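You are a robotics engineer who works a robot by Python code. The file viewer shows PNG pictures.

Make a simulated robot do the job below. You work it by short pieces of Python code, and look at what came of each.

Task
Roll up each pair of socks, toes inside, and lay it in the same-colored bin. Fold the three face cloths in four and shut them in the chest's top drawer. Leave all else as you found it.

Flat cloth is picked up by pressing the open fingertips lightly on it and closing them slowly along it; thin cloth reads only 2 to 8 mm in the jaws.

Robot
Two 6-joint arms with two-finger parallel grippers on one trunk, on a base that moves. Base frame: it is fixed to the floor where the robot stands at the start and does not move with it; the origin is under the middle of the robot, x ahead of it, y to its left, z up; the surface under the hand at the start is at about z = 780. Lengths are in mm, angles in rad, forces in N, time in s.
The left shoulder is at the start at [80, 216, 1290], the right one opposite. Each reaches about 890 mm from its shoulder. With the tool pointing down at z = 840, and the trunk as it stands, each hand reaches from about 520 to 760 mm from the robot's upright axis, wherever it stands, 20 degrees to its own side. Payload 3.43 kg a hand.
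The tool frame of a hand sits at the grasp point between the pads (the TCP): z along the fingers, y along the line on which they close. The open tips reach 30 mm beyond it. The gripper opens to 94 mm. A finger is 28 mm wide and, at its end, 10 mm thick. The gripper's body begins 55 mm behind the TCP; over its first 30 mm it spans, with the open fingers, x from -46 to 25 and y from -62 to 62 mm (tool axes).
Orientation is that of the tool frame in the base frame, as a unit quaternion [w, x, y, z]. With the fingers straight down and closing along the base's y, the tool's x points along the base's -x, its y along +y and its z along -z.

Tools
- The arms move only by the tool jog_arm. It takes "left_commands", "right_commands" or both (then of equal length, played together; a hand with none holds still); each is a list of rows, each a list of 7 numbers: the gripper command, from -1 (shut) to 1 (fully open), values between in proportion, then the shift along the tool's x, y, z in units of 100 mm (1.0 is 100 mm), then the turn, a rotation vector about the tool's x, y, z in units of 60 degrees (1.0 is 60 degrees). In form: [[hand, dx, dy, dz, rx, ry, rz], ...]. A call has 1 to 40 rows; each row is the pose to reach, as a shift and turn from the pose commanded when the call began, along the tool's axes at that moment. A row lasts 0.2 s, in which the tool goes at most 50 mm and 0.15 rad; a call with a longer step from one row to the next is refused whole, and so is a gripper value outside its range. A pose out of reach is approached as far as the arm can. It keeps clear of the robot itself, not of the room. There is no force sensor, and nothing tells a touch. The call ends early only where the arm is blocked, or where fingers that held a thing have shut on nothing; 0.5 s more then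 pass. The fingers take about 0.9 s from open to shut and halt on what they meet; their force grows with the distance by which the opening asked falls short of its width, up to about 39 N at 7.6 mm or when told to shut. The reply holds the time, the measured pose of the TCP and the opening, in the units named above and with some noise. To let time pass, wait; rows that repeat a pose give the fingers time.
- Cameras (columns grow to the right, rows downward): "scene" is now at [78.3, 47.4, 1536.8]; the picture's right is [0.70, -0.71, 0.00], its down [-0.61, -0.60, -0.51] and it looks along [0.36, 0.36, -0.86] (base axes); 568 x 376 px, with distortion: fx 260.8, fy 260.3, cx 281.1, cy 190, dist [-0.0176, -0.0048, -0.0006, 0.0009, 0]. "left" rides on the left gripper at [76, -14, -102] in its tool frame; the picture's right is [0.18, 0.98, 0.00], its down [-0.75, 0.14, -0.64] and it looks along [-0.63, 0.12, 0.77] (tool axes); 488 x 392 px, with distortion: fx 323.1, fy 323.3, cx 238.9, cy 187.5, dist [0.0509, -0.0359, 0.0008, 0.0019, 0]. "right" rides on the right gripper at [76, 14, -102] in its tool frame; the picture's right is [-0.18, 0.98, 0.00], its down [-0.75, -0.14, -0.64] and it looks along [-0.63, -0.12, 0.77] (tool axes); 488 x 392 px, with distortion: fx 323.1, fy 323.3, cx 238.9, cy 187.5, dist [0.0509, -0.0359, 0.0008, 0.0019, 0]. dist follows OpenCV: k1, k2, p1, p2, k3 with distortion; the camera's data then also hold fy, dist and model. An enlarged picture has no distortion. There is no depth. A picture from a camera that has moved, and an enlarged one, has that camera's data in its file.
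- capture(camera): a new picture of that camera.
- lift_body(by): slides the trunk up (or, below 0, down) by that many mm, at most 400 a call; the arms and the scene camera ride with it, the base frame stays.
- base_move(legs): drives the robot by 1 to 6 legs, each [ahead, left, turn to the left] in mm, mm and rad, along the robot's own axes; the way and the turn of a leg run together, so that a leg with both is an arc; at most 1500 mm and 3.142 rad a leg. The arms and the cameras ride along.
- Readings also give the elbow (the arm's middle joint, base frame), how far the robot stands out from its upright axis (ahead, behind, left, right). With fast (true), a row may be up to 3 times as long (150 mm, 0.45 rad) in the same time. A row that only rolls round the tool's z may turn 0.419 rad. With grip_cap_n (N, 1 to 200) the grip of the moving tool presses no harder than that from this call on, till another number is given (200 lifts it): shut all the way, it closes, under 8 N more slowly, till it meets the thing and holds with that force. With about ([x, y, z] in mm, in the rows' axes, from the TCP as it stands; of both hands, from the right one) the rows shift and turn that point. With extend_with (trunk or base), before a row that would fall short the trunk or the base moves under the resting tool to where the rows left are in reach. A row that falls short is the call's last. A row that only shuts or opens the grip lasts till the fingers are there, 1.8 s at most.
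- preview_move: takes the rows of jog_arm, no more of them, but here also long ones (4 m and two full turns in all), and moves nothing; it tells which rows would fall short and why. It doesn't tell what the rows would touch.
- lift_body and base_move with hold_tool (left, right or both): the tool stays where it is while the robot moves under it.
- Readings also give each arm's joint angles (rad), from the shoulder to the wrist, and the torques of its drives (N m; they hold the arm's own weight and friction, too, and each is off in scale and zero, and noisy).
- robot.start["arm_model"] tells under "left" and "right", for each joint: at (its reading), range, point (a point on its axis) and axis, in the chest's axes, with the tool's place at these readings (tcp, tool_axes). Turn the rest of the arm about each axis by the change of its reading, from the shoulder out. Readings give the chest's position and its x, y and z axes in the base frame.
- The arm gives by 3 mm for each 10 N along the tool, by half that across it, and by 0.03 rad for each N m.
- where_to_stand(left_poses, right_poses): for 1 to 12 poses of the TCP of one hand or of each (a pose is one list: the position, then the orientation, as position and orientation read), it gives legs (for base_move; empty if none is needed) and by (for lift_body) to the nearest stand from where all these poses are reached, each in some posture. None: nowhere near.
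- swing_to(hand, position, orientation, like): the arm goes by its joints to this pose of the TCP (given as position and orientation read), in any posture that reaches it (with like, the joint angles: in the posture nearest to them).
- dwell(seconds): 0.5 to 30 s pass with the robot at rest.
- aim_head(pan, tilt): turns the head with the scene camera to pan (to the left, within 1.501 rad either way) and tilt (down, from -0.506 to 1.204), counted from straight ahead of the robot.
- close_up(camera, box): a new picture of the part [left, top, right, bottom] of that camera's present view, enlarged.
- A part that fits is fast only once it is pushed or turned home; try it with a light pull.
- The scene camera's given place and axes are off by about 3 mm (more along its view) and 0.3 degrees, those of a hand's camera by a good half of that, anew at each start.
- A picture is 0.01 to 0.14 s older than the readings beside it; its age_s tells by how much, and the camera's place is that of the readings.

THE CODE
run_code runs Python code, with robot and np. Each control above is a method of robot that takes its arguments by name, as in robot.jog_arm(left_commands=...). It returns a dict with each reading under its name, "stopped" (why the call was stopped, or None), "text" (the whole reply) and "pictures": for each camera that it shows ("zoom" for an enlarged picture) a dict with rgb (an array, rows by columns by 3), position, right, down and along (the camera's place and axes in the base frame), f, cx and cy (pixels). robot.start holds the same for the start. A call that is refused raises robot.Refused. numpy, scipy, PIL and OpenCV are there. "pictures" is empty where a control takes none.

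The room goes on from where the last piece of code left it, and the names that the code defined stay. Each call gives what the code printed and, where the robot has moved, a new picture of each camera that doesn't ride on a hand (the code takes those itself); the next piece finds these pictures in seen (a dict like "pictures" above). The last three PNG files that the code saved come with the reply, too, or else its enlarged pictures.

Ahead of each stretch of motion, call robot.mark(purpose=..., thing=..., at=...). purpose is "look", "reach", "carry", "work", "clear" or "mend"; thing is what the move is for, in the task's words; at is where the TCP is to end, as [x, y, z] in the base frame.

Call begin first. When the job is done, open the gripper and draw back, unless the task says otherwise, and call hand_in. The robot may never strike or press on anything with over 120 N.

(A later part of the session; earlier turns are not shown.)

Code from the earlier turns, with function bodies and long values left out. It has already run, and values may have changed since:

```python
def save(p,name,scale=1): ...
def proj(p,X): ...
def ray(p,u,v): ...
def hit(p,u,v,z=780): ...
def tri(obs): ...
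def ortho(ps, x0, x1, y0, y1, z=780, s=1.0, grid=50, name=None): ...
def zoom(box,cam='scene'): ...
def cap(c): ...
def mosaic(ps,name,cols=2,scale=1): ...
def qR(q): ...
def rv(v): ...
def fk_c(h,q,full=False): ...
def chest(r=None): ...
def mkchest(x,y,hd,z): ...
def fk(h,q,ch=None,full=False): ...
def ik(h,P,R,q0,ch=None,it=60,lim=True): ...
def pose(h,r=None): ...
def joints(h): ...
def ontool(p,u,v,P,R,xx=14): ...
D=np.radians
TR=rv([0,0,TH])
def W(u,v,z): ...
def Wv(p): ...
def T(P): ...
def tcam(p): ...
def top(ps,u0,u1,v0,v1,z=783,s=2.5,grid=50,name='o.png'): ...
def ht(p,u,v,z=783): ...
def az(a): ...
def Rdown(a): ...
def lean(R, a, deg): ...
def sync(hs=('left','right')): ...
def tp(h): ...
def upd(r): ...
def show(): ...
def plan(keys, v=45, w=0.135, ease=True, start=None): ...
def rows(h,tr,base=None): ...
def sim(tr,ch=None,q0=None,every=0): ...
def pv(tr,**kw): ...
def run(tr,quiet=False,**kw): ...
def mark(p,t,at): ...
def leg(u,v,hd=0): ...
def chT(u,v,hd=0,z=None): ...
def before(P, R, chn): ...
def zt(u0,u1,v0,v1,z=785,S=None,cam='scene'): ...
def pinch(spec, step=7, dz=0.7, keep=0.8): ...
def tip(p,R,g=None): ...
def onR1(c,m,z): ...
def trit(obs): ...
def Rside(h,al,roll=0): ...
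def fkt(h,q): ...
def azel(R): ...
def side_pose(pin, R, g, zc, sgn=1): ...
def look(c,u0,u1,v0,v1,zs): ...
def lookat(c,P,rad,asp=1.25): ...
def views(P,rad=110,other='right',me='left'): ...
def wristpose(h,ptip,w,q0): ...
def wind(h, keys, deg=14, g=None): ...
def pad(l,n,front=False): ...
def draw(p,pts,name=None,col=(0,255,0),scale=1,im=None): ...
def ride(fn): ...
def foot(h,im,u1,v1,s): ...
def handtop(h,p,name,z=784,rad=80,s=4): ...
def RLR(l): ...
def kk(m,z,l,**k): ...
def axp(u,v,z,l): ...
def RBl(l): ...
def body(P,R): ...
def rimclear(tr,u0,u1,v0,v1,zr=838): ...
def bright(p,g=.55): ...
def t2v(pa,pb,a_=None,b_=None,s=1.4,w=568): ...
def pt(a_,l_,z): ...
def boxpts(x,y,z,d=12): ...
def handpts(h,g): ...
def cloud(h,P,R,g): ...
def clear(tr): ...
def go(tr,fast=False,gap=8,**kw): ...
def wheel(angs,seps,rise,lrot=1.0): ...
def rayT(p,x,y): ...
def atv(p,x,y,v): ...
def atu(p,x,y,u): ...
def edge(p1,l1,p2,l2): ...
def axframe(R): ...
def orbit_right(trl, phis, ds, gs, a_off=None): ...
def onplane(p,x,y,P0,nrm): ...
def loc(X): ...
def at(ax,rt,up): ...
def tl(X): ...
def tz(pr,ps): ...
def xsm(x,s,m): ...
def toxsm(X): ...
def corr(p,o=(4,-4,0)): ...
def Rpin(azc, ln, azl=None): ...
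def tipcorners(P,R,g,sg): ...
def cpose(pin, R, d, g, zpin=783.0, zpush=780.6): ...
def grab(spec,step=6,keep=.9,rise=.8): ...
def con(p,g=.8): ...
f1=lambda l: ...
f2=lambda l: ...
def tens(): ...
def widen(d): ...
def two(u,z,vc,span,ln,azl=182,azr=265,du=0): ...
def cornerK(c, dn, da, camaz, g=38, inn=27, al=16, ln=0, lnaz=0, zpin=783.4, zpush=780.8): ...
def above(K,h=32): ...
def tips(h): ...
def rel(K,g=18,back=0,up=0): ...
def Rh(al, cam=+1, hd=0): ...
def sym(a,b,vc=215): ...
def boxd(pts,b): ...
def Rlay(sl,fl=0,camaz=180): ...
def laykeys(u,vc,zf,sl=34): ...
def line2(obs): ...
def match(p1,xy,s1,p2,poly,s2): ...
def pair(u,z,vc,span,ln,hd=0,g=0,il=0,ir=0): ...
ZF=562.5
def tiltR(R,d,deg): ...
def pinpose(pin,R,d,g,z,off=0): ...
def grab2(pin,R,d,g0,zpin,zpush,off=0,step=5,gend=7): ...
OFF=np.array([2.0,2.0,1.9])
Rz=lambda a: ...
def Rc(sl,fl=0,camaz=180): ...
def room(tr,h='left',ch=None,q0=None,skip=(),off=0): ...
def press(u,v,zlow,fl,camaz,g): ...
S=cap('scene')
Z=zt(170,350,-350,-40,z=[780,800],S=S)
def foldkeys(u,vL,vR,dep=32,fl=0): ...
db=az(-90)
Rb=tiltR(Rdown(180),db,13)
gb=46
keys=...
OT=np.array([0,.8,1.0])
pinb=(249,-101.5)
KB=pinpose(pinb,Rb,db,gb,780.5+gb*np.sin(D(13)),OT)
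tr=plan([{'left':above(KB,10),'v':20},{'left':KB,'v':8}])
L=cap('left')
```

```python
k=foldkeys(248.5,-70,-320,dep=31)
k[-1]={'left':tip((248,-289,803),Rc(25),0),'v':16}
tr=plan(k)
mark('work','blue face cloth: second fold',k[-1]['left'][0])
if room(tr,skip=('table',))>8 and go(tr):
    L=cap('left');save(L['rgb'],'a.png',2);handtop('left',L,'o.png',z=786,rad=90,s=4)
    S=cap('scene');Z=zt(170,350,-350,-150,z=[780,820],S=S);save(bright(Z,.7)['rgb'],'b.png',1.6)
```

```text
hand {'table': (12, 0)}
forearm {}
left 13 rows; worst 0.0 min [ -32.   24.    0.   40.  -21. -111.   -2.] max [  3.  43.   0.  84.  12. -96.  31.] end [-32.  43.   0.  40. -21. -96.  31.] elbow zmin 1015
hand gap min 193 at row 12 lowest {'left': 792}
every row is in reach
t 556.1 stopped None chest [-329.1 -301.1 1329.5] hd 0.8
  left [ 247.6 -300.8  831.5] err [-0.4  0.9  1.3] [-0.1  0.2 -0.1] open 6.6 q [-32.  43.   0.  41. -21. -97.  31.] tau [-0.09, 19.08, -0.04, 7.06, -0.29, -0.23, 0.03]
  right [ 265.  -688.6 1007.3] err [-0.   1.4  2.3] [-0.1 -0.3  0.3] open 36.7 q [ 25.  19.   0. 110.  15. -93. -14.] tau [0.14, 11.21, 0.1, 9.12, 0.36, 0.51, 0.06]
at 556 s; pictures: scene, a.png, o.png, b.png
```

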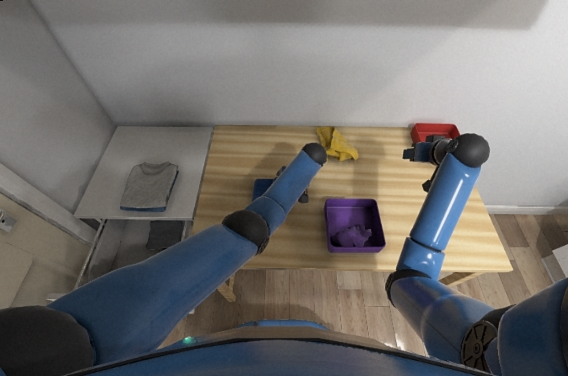

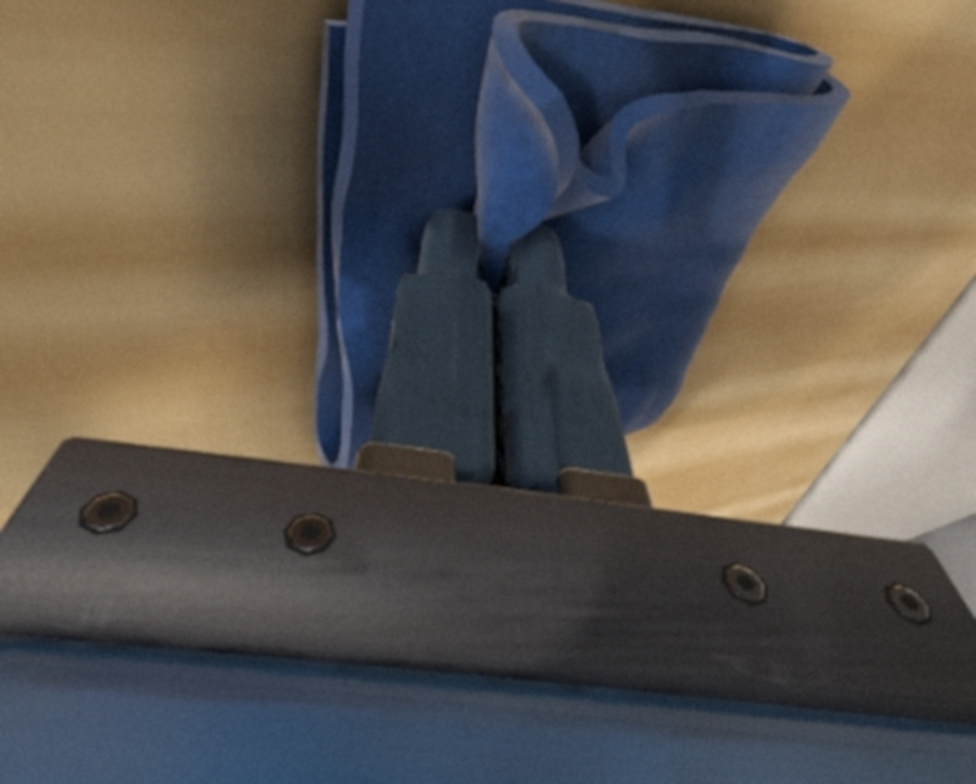

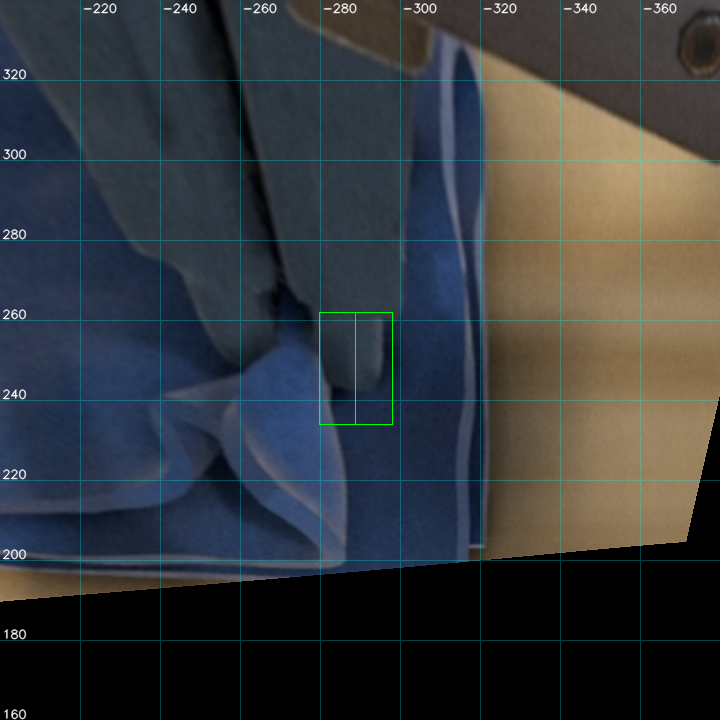

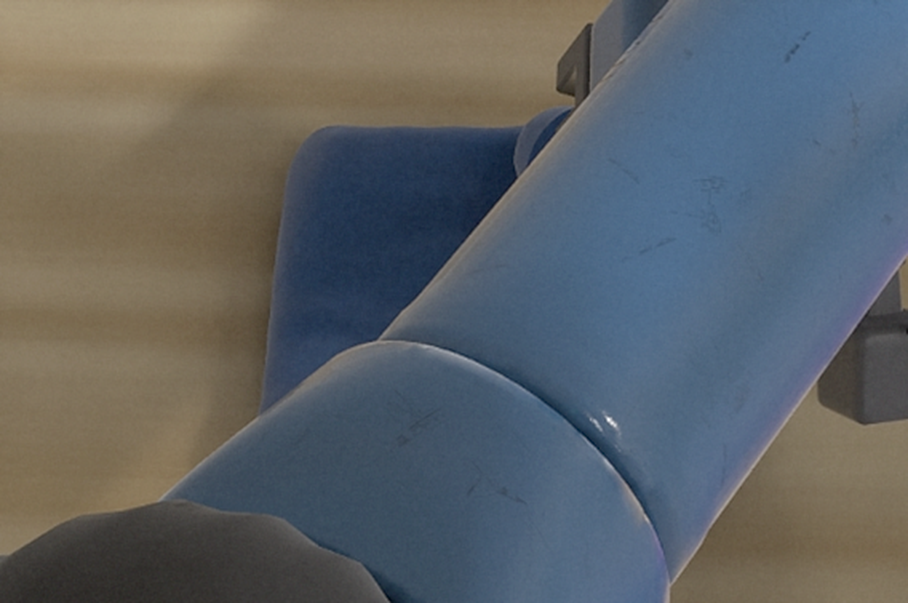

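```python
Kf=tip((248,-291,803),Rc(25),0);Kr=rel(Kf,26)
keys=[{'left':Kr,'n':2},{'left':Kr,'n':1},{'left':(Kr[0]+np.array([0,-38,3]),Rc(22),30),'v':14},{'left':tip((246,-318,838),Rc(20),44),'v':20}]
tr=plan(keys)
mark('work','blue face cloth: second fold',keys[-1]['left'][0])
if room(tr,skip=('table',))>8 and go(tr):
    L=cap('left');save(L['rgb'],'a.png',2);handtop('left',L,'o.png',z=792,rad=90,s=4)
    S=cap('scene');Z=zt(170,350,-350,-150,z=[780,820],S=S);save(bright(Z,.7)['rgb'],'b.png',1.6)
```

```text
hand {'table': (18, 2), 'purple': (43, 6)}
forearm {}
left 9 rows; worst 0.0 min [ -34.   42.    0.   37.  -22. -102.   30.] max [-31.  46.   0.  50. -17. -95.  33.] end [ -33.   42.    0.   50.  -17. -102.   30.] elbow zmin 1083
hand gap min 172 at row 6 lowest {'left': 798}
every row is in reach
t 558.3 stopped None chest [-329.1 -301.2 1329.4] hd 0.8
  left [ 245.2 -327.4  866.3] err [-0.8  0.9  0.1] [ 0.   0.2 -0.2] open 44.1 q [ -33.   42.    0.   50.  -17. -103.   30.] tau [-0.34, 20.32, 0.03, 7.18, -0.42, -0.08, 0.11]
  right [ 265.  -688.7 1007.2] err [-0.   1.3  2.2] [-0.1 -0.3  0.3] open 36.7 q [ 25.  19.   0. 110.  15. -93. -14.] tau [-0.05, 11.13, -0.13, 9.5, 0.29, 0.54, 0.04]
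at 558 s; pictures: scene, a.png, o.png, b.png
```

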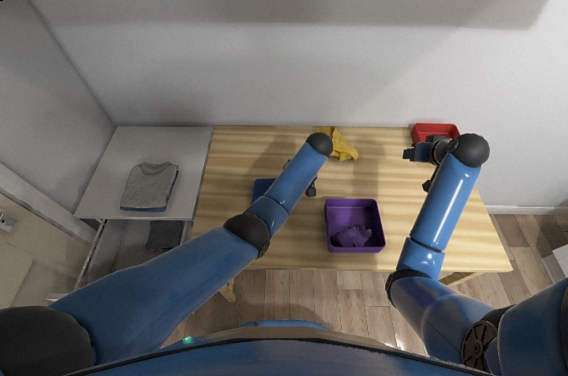

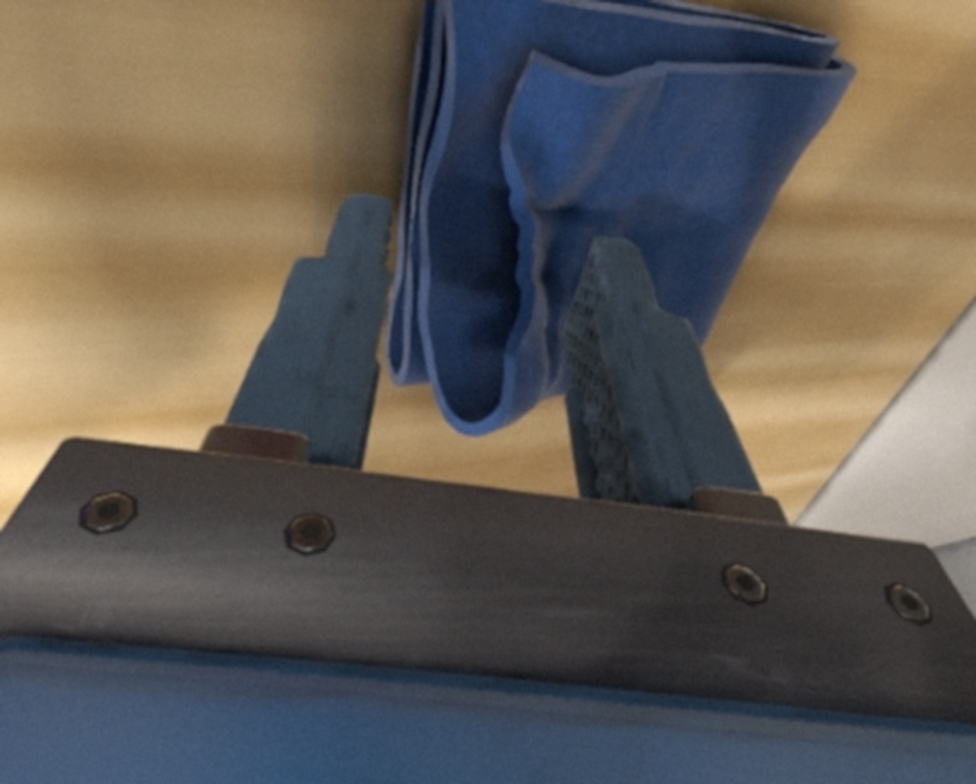

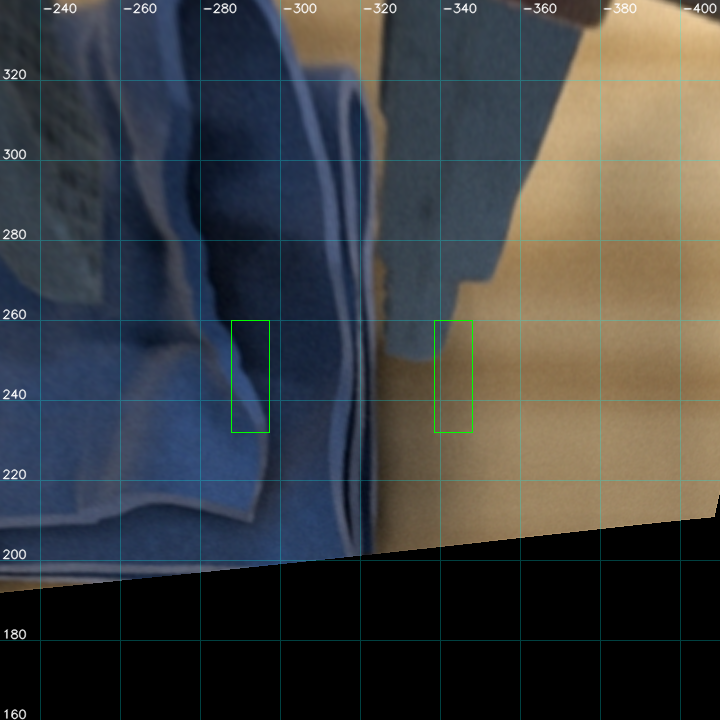

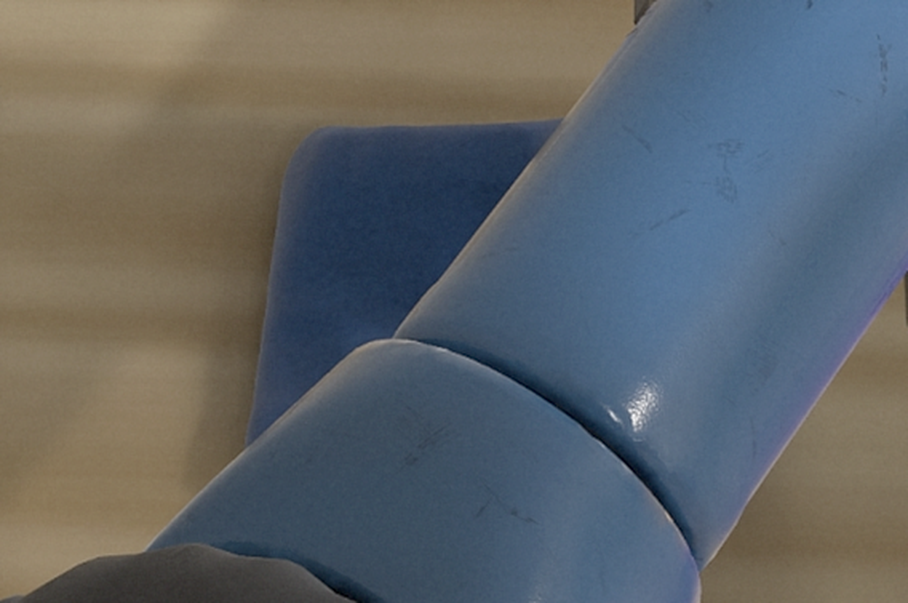

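```python
d4=az(90);R4=tiltR(Rdown(180),d4,20);pin4=(244,-275.5);g4=56;O4=np.array([-.5,.8,.6])
K4=pinpose(pin4,R4,d4,g4,780.6+g4*np.sin(D(20)),O4)
tr=plan([{'left':above(K4,16),'v':22},{'left':K4,'v':8}])
g2=grab2(pin4,R4,d4,g4,794.0,780.6,O4,step=7,gend=12)
mark('reach','blue face cloth, open end',K4[0])
tt={'left':tr['left']+g2};sim(tt);r=pv(tt)
if room(tt,skip=('table',))>8 and 'every row' in r['text']:
    run(tr);run({'left':g2})
    L=cap('left');save(L['rgb'],'a.png',2)
```

```text
left 16 rows; worst 0.0 min [ -33.   39.    0.   42.  -17. -101.   29.] max [-30.  42.   0.  49. -17. -94.  31.] end [-30.  39.   0.  48. -17. -96.  29.] elbow zmin 1070
every row is in reach
hand {'table': (-3, 4)}
forearm {}
t 559.6 stopped None chest [-331.1 -300.4 1329.6] hd 0.8
  left [ 244.1 -312.   821.4] err [-0.4  0.9  3.6] [-0.2 -0.  -0.3] open 55.8 q [-32.  41.   0.  43. -17. -94.  31.] tau [0.0, 16.93, 0.0, 6.14, 0.02, 0.42, 0.05]
  right [ 263.5 -688.1 1008.4] err [-1.5  1.9  3.4] [-0.1 -0.4  0.3] open 36.7 q [ 25.  19.   0. 110.  15. -93. -14.] tau [0.05, 10.91, -0.05, 9.17, 0.26, 0.55, 0.03]
t 562.2 stopped None chest [-329.6 -301.2 1329.5] hd 0.8
  left [ 244.6 -291.6  820.9] err [0.1 0.6 1.4] [ 0.1 -0.3  0.1] open 13.3 q [-30.  38.   0.  48. -18. -96.  29.] tau [0.53, 17.0, 0.04, 6.08, -0.47, -0.11, 0.05]
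  right [ 264.6 -689.1 1007.2] err [-0.4  0.9  2.2] [-0.1 -0.3  0.3] open 36.7 q [ 25.  19.   0. 110.  15. -93. -14.] tau [0.03, 11.26, -0.33, 9.18, 0.29, 0.58, 0.09]
at 562 s; pictures: scene, a.png
```

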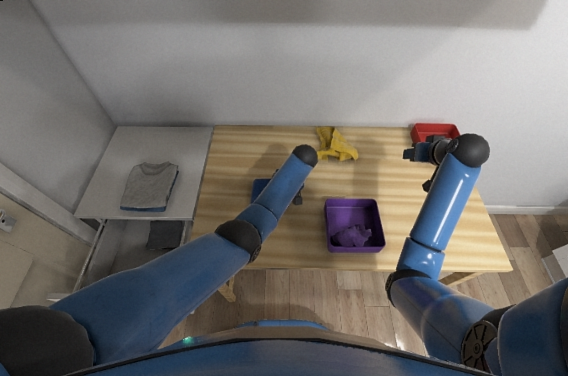

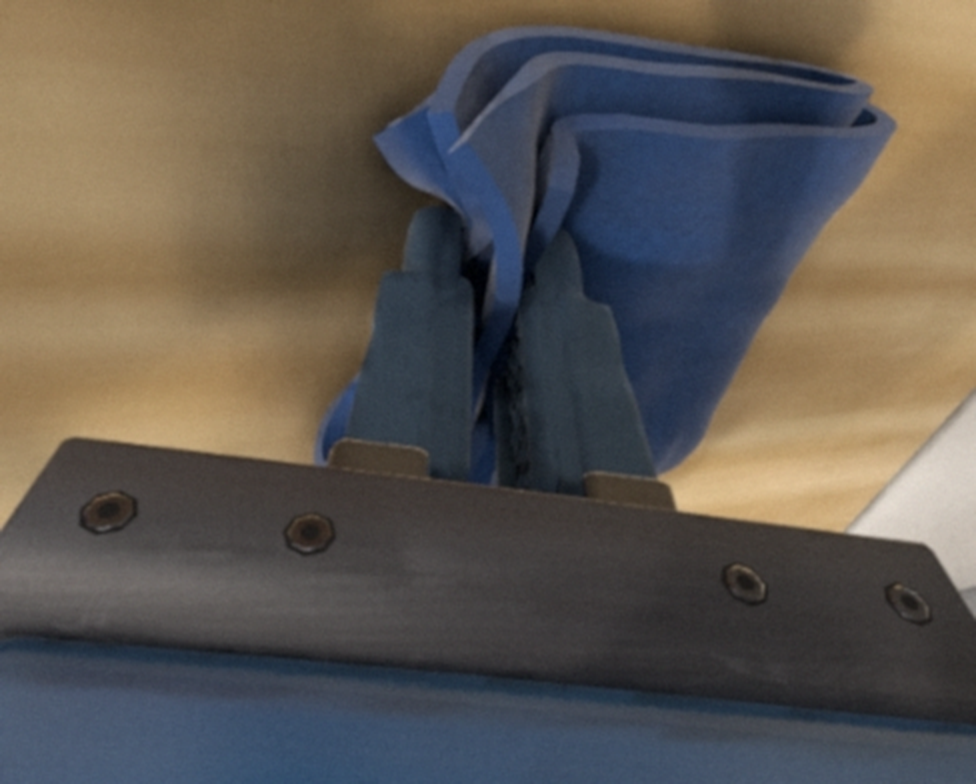

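```python
t4=tips('left');print(t4)
keys=[{'left':tip((242,-262,830),Rc(18,0),0),'v':22},{'left':tip((228,-200,895),Rc(14,10),0),'v':36},{'left':tip((170,-80,905),Rc(12,17),0)},{'left':tip((85,60,900),Rc(12,18),0)},{'left':tip((50,215,840),Rc(14,6),0)},{'left':tip((40,305,750),Rc(18,0),0)},{'left':tip((39,322,685),Rc(22,0),0),'v':26}]
tr=plan(keys,v=44)
mark('carry','blue face cloth into the top drawer',[39,258,600])
if room(tr,skip=('table',))>8 and go(tr):
    L=cap('left');save(bright(L,.8)['rgb'],'a.png',2)
    S=cap('scene');Z=zt(-40,150,200,380,z=[563,690],S=S);save(bright(Z,.6)['rgb'],'b.png',1.6)
```

```text
[ 244.5 -281.9  791.3]
hand {'panel': (41, 21), 'railL': (35, 21), 'table': (16, 0)}
forearm {}
left 22 rows; worst 0.0 min [ -30.   -5.    0.   51.  -18. -112.  -48.] max [ 47.  38.   0. 131.  -4. -66.  28.] end [ 47.  14.   0.  67. -16. -66. -43.] elbow zmin 966
hand gap min 222 at row 0 lowest {'left': 681}
every row is in reach
t 567.5 stopped None chest [-329.2 -300.9 1329.5] hd 0.8
  left [ 40.3 312.3 715.3] err [1.3 1.6 2.5] [-0.1  0.2 -0.1] open 10.5 q [ 47.  14.   0.  68. -16. -66. -43.] tau [0.03, 12.47, 0.0, 7.83, -0.36, 0.3, 0.01]
  right [ 264.9 -688.8 1007.1] err [-0.1  1.2  2.1] [-0.1 -0.3  0.3] open 36.7 q [ 25.  19.   0. 110.  15. -93. -14.] tau [-0.07, 11.2, -0.1, 9.36, 0.26, 0.57, 0.04]
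at 568 s; pictures: scene, a.png, b.png
```

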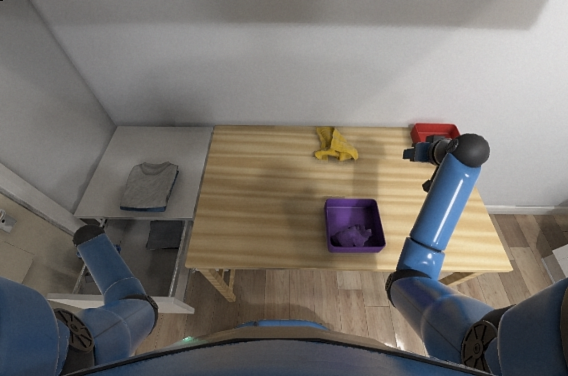

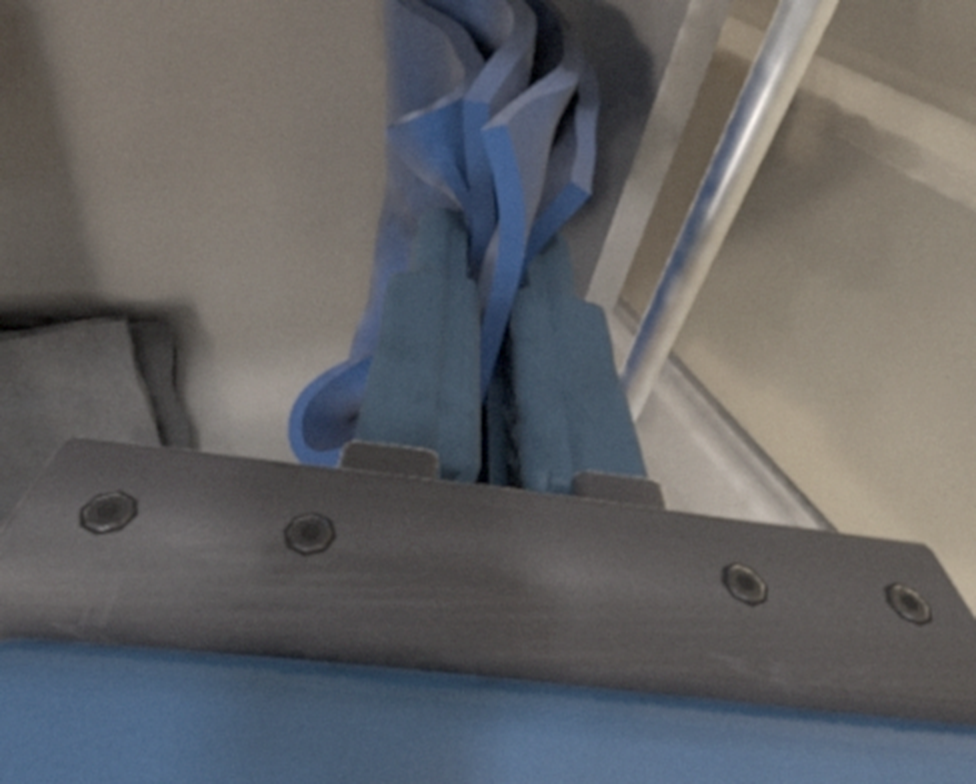

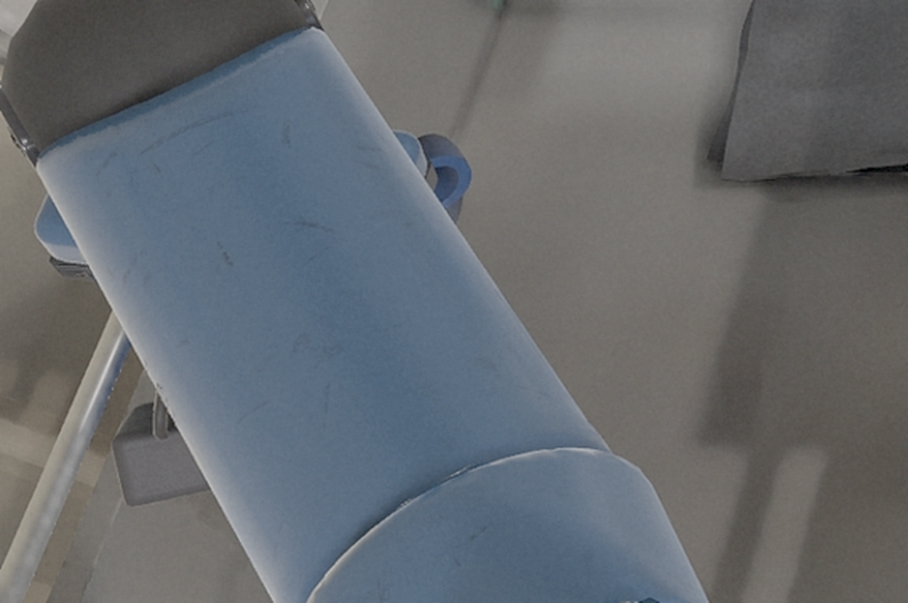

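```python
Kf=tip((38,264,574.5),Rc(22),0)
keys=[{'left':tip((38,321,655),Rc(24),0),'v':20},{'left':tip((38,294,610),Rc(26),0),'v':20},{'left':tip((38,268,583),Rc(24),0),'v':16},{'left':Kf,'v':8}]
tr=plan(keys)
d4=az(90);R4=Kf[1];pinq=(38,264+6)
o1=pinpose(pinq,R4,d4,30,ZF+1.5+30*np.sin(D(22)),OFF*[0,0,1]);o2=pinpose((38,267),R4,d4,52,ZF+3+52*np.sin(D(22)),OFF*[0,0,1])
t2=plan([{'left':o1,'n':2},{'left':o2,'n':2},{'left':above(o2,30),'v':16},{'left':tip((45,255,680),Rc(10,4),50)}],start={'left':Kf},v=34)
tt={'left':tr['left']+t2['left']};sim(tt);r=pv(tt)
if room(tt,skip=('floor',))>8 and 'every row' in r['text']:
    run(tr);L0=cap('left');mark('clear','blue face cloth',t2['left'][-1][0]);run(t2)
    L=cap('left');mosaic([bright(L0,.8),bright(L,.8)],'a.png',2,2)
    top([bright(L,.7)],-20,160,190,380,z=ZF+16,s=4,grid=20,name='o.png')
    S=cap('scene');Z=zt(-40,150,200,380,z=[563,600],S=S);save(bright(Z,.6)['rgb'],'b.png',1.6)
```

```text
left 19 rows; worst 0.0 min [ 39.   9.   0.  38. -25. -74. -46.] max [ 46.  18.   0.  75.  -4. -43. -25.] end [ 46.  10.   0.  75.  -4. -74. -46.] elbow zmin 977
every row is in reach
hand {'panel': (22, 16), 'railL': (35, 0), 'floor': (-5, 11), 'handle': (46, 10)}
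forearm {}
t 570.6 stopped None chest [-329.6 -301.5 1329.5] hd 0.8
  left [ 39.9 254.9 605.3] err [1.9 2.1 3. ] [ 0.5 -0.  -0.4] open 10.5 q [ 41.  17.   0.  41. -24. -45. -27.] tau [0.34, 11.08, -0.01, 4.83, -0.07, 0.06, 0.03]
  right [ 264.6 -689.3 1007.1] err [-0.4  0.7  2.1] [-0.1 -0.3  0.3] open 36.7 q [ 25.  19.   0. 110.  15. -93. -14.] tau [0.09, 11.13, -0.29, 9.08, 0.27, 0.5, 0.03]
t 573.3 stopped None chest [-329.3 -300.9 1329.5] hd 0.8
  left [ 44.3 251.4 711.9] err [1.4 1.6 2.4] [ 0.3 -0.  -0. ] open 49.5 q [ 46.  10.   0.  75.  -4. -75. -46.] tau [-0.32, 10.97, -0.03, 7.18, -0.24, 0.33, 0.12]
  right [ 264.8 -688.9 1007.2] err [-0.2  1.1  2.2] [-0.1 -0.3  0.3] open 36.7 q [ 25.  19.   0. 110.  15. -93. -14.] tau [-0.08, 11.29, -0.09, 9.33, 0.26, 0.54, 0.09]
at 573 s; pictures: scene, a.png, o.png, b.png
```

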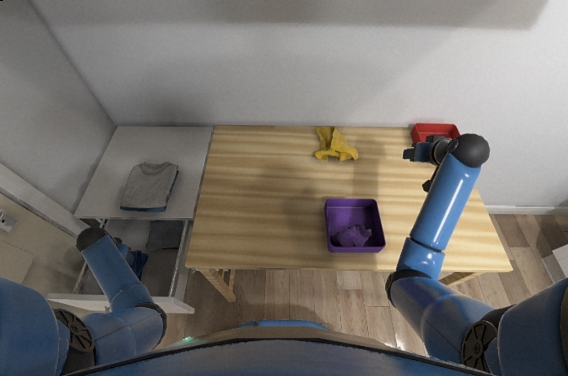

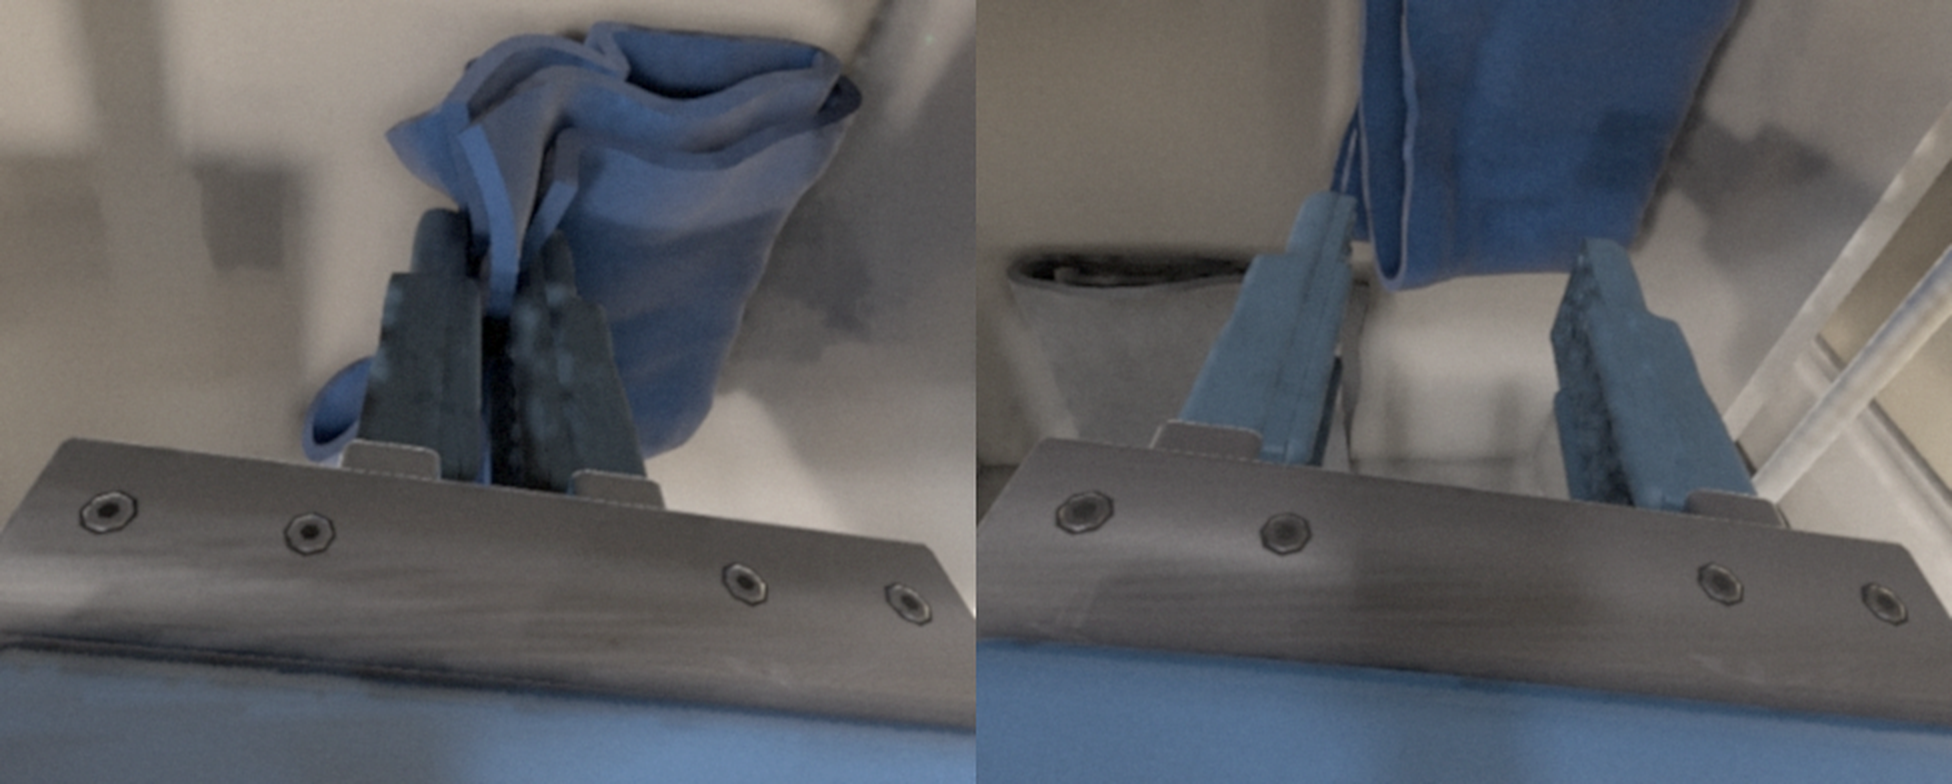

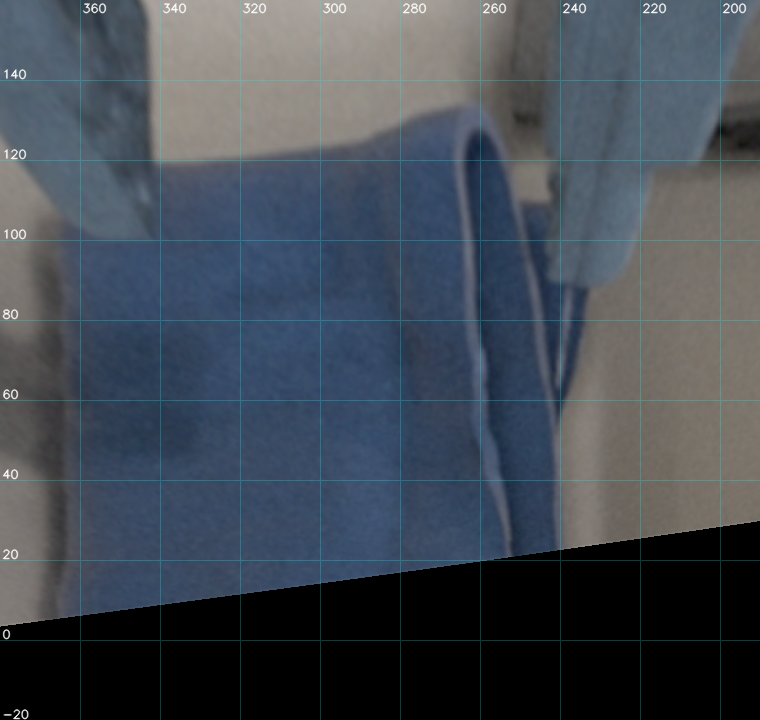

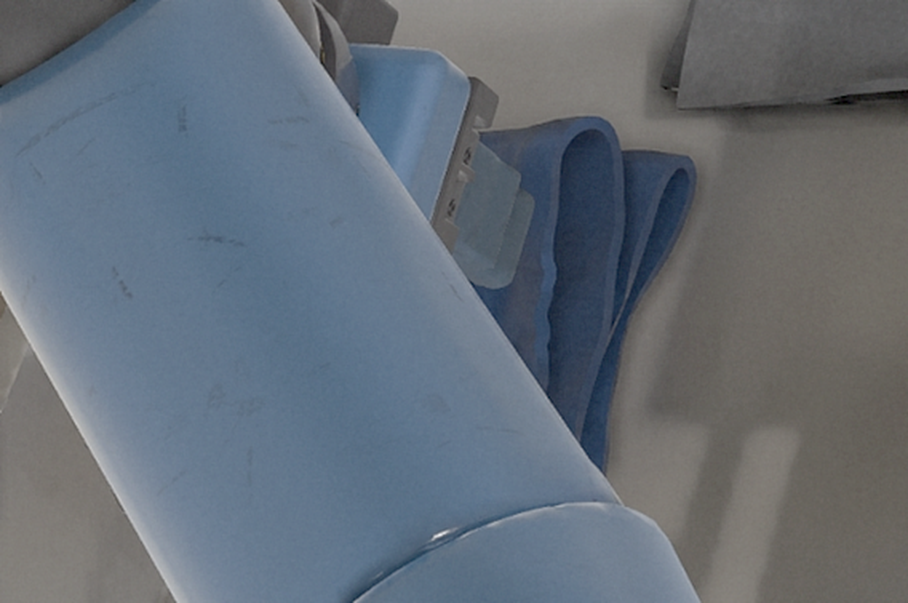

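```python
S=cap('scene');Zy=zt(410,625,-620,-390,z=[780,820],S=S);save(bright(Zy,.8)['rgb'],'a.png',1.8)
top([corr(bright(Zy,.8))],400,640,-630,-390,z=790,s=4,grid=20,name='o.png')
Rr=cap('right');save(Rr['rgb'],'b.png',2)
```

```text
at 573 s; pictures: a.png, o.png, b.png
```

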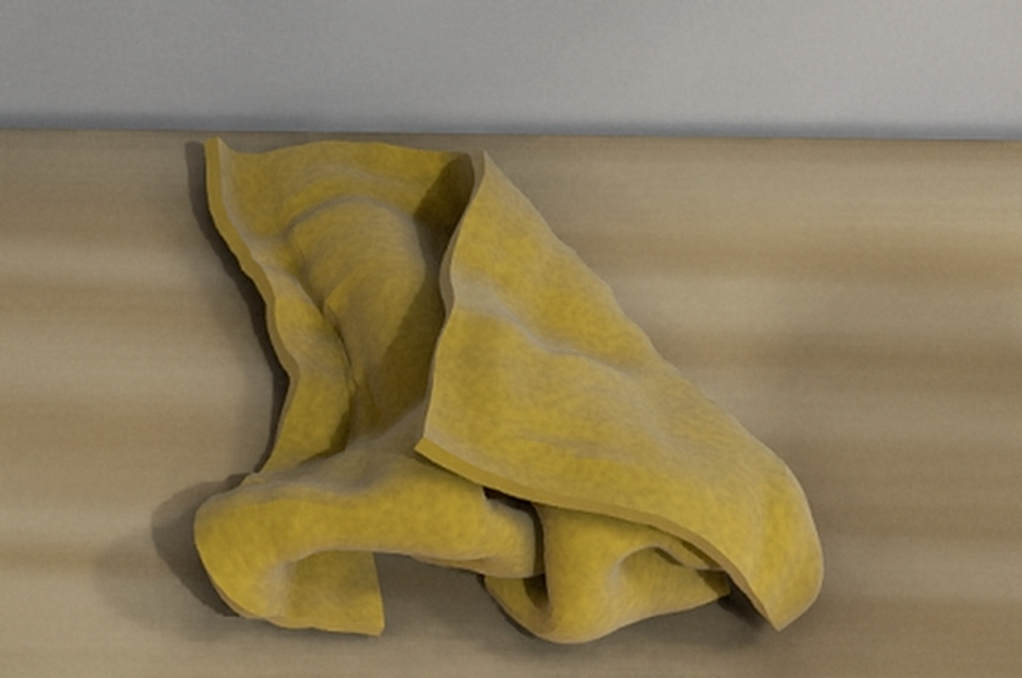

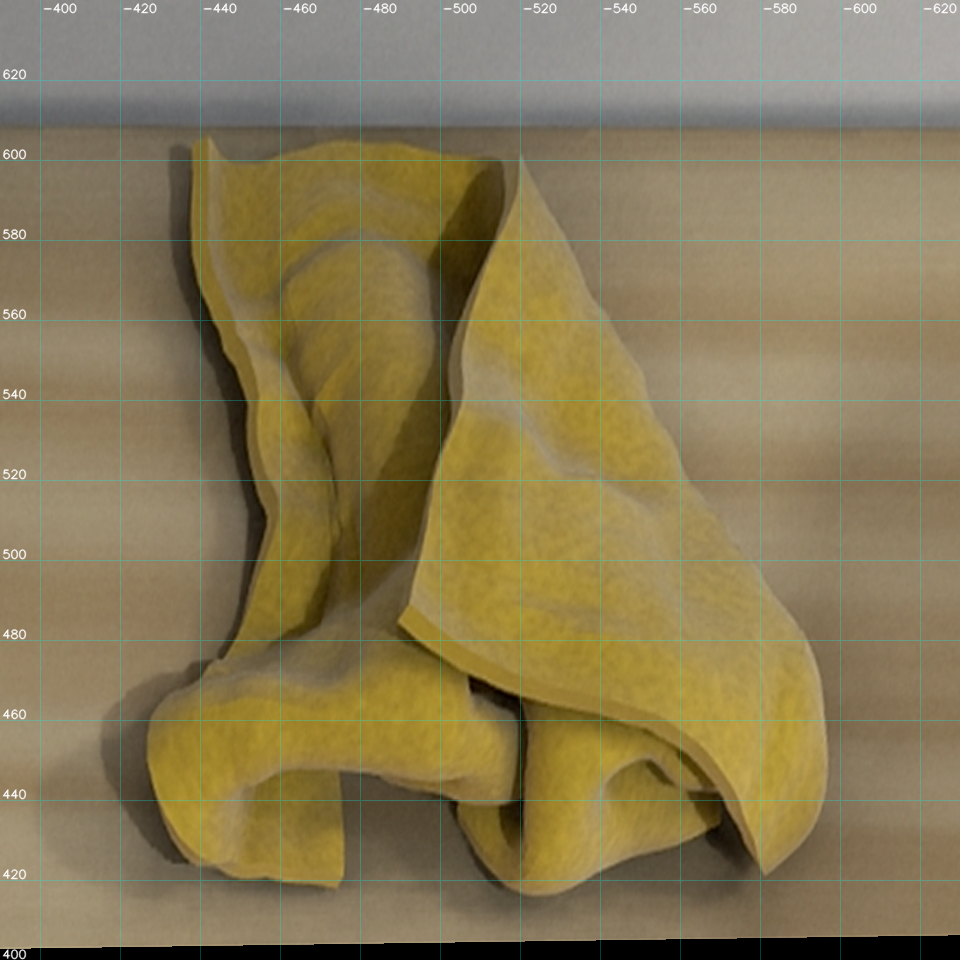

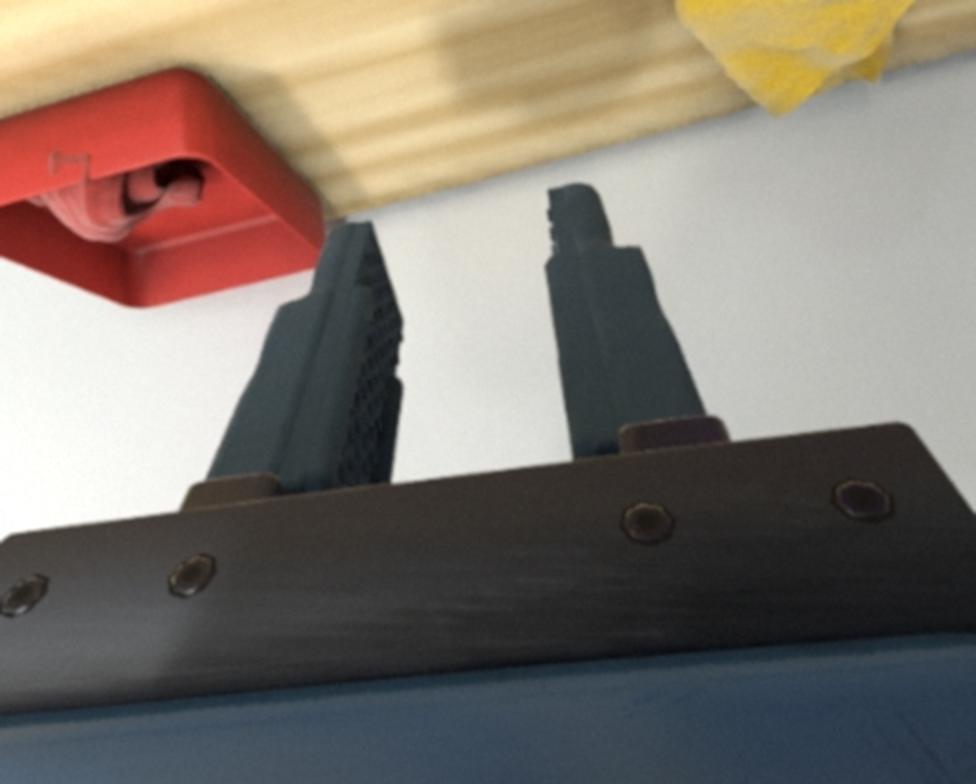

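```python
KS=cornerK((419,-475),90,0,180,g=32,al=22,inn=19,ln=30,lnaz=0)
keys=[{'left':tip((70,215,815),lean(Rdown(170),0,8),48),'right':tip((350,-600,925),lean(Rdown(178),0,35),34)},
      {'left':tip((130,30,895),lean(Rdown(125),-30,26),42),'right':(KS[0]+np.array([-14,0,42]),KS[1],32)}]
tr=plan(keys)
mark('reach','yellow face cloth, corner',KS[0])
if room(tr)>8 and room(tr,'right')>8 and go(tr):
    Rr=cap('right');save(Rr['rgb'],'a.png',2);handtop('right',Rr,'o.png',z=784,rad=70,s=5)
    S=cap('scene');Z=zt(-40,270,100,380,z=[563,600],S=S);save(bright(Z,.6)['rgb'],'b.png',1.6)
```

```text
hand {}
forearm {}
hand {'table': (42, 10)}
forearm {}
left 11 rows; worst 0.0 min [  29.    2.    0.   80.   -2. -109.  -75.] max [ 46.  11.   0. 120.  23. -80. -48.] end [  29.    2.    0.  120.   23. -107.  -75.] elbow zmin 969
right 11 rows; worst 0.0 min [ -2.  19.   0.  58.   3. -91. -13.] max [ 23.  35.   0. 108.  13. -63.   3.] end [ -2.  35.   0.  58.   3. -63.   3.] elbow zmin 999
hand gap min 471 at row 10 lowest {'left': 698, 'right': 822}
every row is in reach
t 576.0 stopped None chest [-329.3 -300.8 1329.5] hd 0.8
  left [119.4  37.5 923.4] err [0.7 0.9 1.4] [ 0.   0.1 -0.2] open 41.3 q [  29.    2.    0.  120.   23. -107.  -75.] tau [0.35, 9.19, -0.02, 6.77, 0.42, 0.32, 0.08]
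  right [ 411.9 -472.5  859.7] err [-0.1  1.6  2.7] [-0.1 -0.4  0.1] open 33.5 q [ -2.  34.   0.  59.   3. -63.   3.] tau [0.65, 15.28, -0.08, 10.95, 0.15, 0.43, -0.05]
at 576 s; pictures: scene, a.png, o.png, b.png
```

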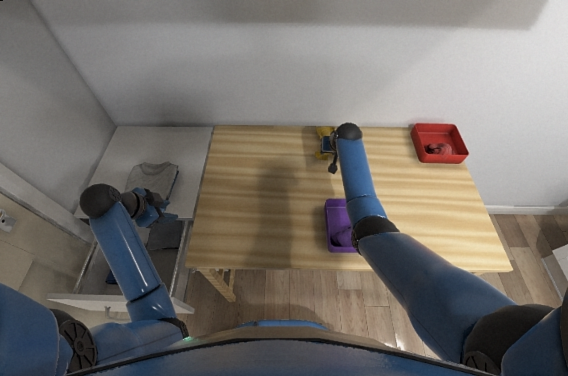

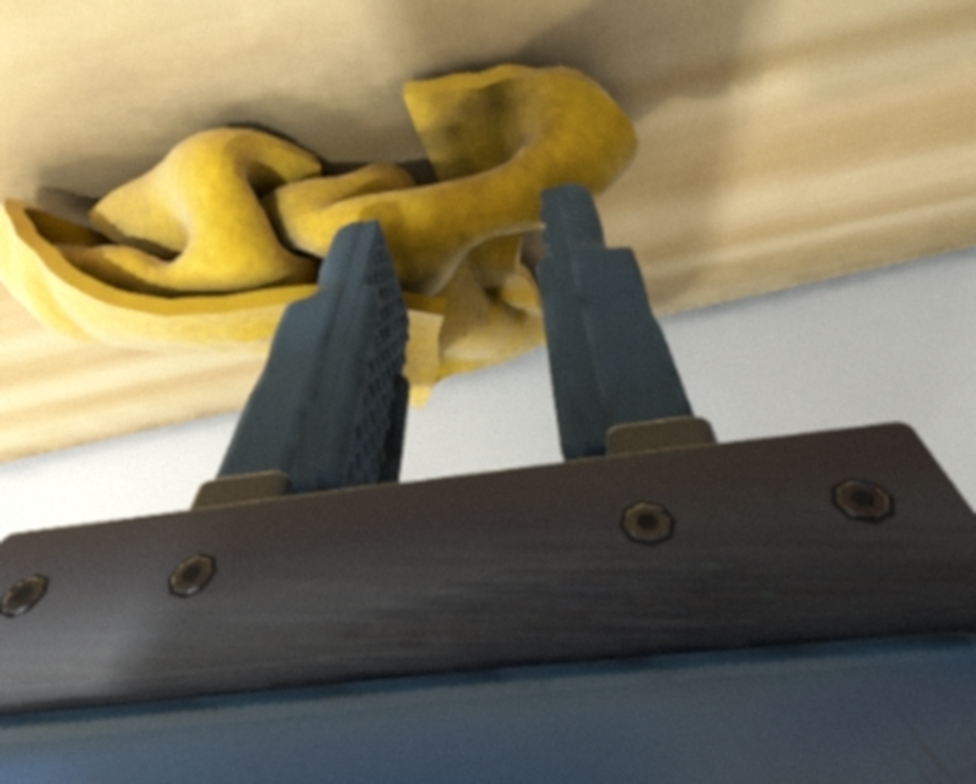

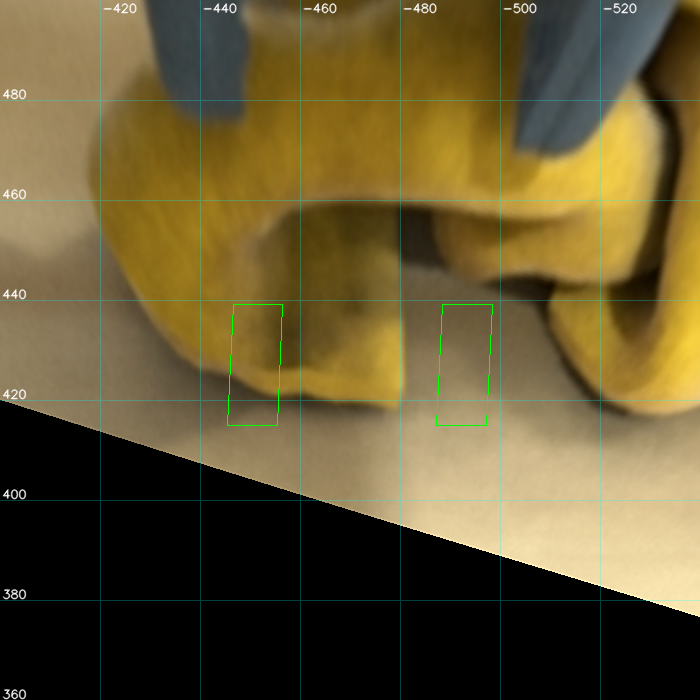

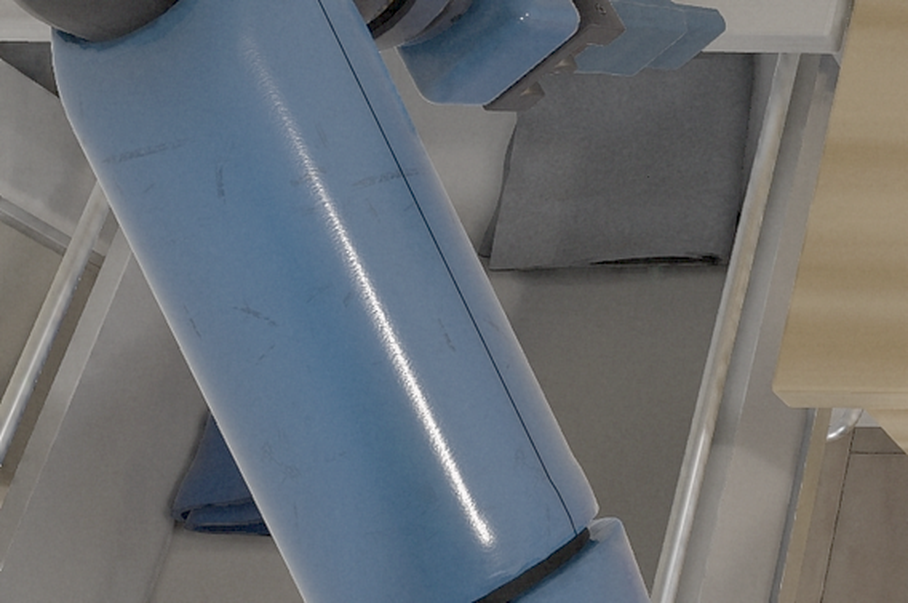

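```python
OR=np.array([-.3,1.4,2.0])
KS=cornerK((419,-480),90,0,180,g=30,al=18,inn=19,ln=32,lnaz=0);KS=(KS[0]-OR,KS[1],KS[2])
tr=plan([{'right':(KS[0]+np.array([-20,0,16]),KS[1],30),'v':18},{'right':(KS[0]+np.array([-4,0,5]),KS[1],30),'v':10},{'right':KS,'v':6}])
if go(tr):
    Rr=cap('right');save(Rr['rgb'],'a.png',2)
```

```text
right 6 rows; worst 0.0 min [ -2.  32.   0.  45.   3. -62.   2.] max [ -1.  37.   0.  59.   4. -50.   3.] end [ -1.  37.   0.  45.   4. -50.   2.] elbow zmin 1042
hand gap min 472 at row 1 lowest {'right': 778}
every row is in reach
t 577.5 stopped None chest [-329.7 -300.8 1329.5] hd 0.8
  left [119.1  37.8 923.4] err [0.5 1.2 1.4] [ 0.   0.1 -0.2] open 41.3 q [  29.    2.    0.  120.   23. -107.  -75.] tau [-0.1, 8.6, 0.04, 7.02, 0.35, 0.37, 0.06]
  right [ 421.1 -478.2  816.8] err [-0.3  1.3  4. ] [-0.4 -0.2  0.2] open 30.8 q [ -1.  37.   0.  47.   4. -51.   2.] tau [0.08, 15.06, -0.25, 9.56, -0.03, 0.44, 0.05]
at 577 s; pictures: scene, a.png
```

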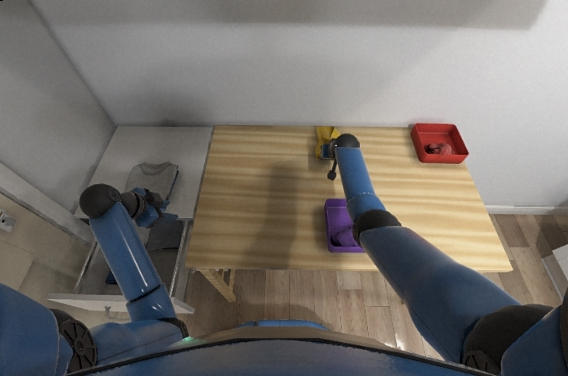

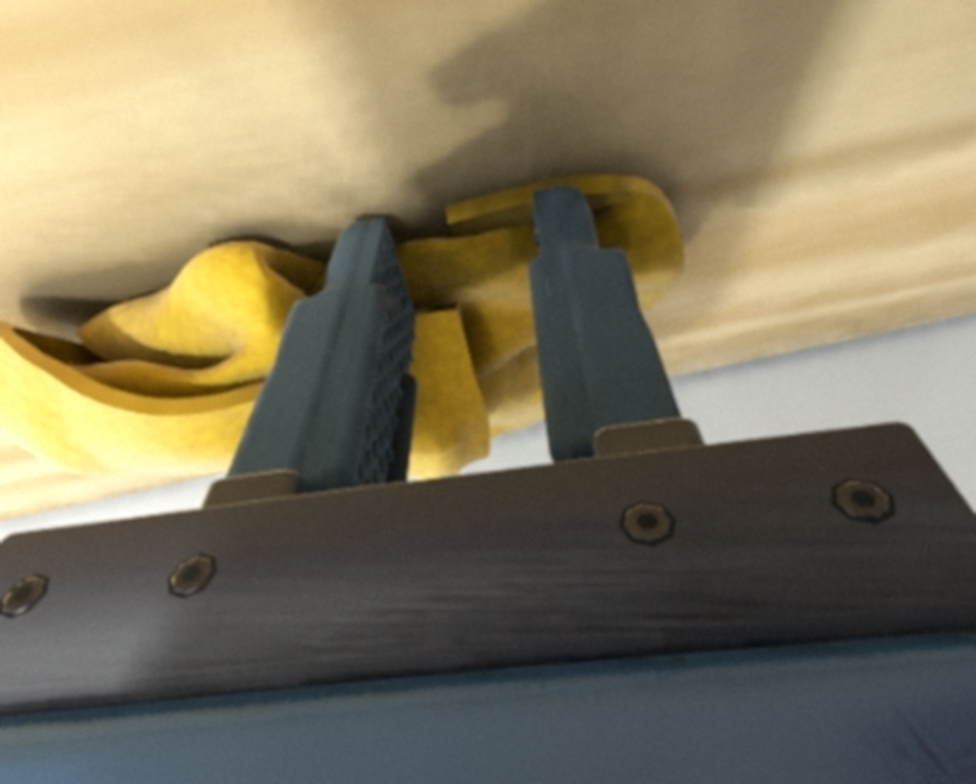

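```python
run(grab({'right':az(90)},rise=1.2,step=5),grip_cap_n=200)
Rr=cap('right');save(Rr['rgb'],'a.png',2)
```

```text
t 579.6 stopped None chest [-329.1 -300.8 1329.4] hd 0.8
  left [119.4  37.8 923.2] err [0.8 1.2 1.2] [ 0.   0.1 -0.2] open 41.3 q [  29.    2.    0.  120.   23. -107.  -75.] tau [-0.04, 8.64, -0.08, 7.09, 0.33, 0.38, 0.08]
  right [ 421.9 -467.7  817.9] err [0.5 1.5 3. ] [ 0.  -0.3  0.2] open 0.0 q [ -2.  37.   0.  47.   3. -51.   3.] tau [0.13, 15.86, -0.12, 10.34, 0.08, 0.47, 0.01]
at 580 s; pictures: scene, a.png
```

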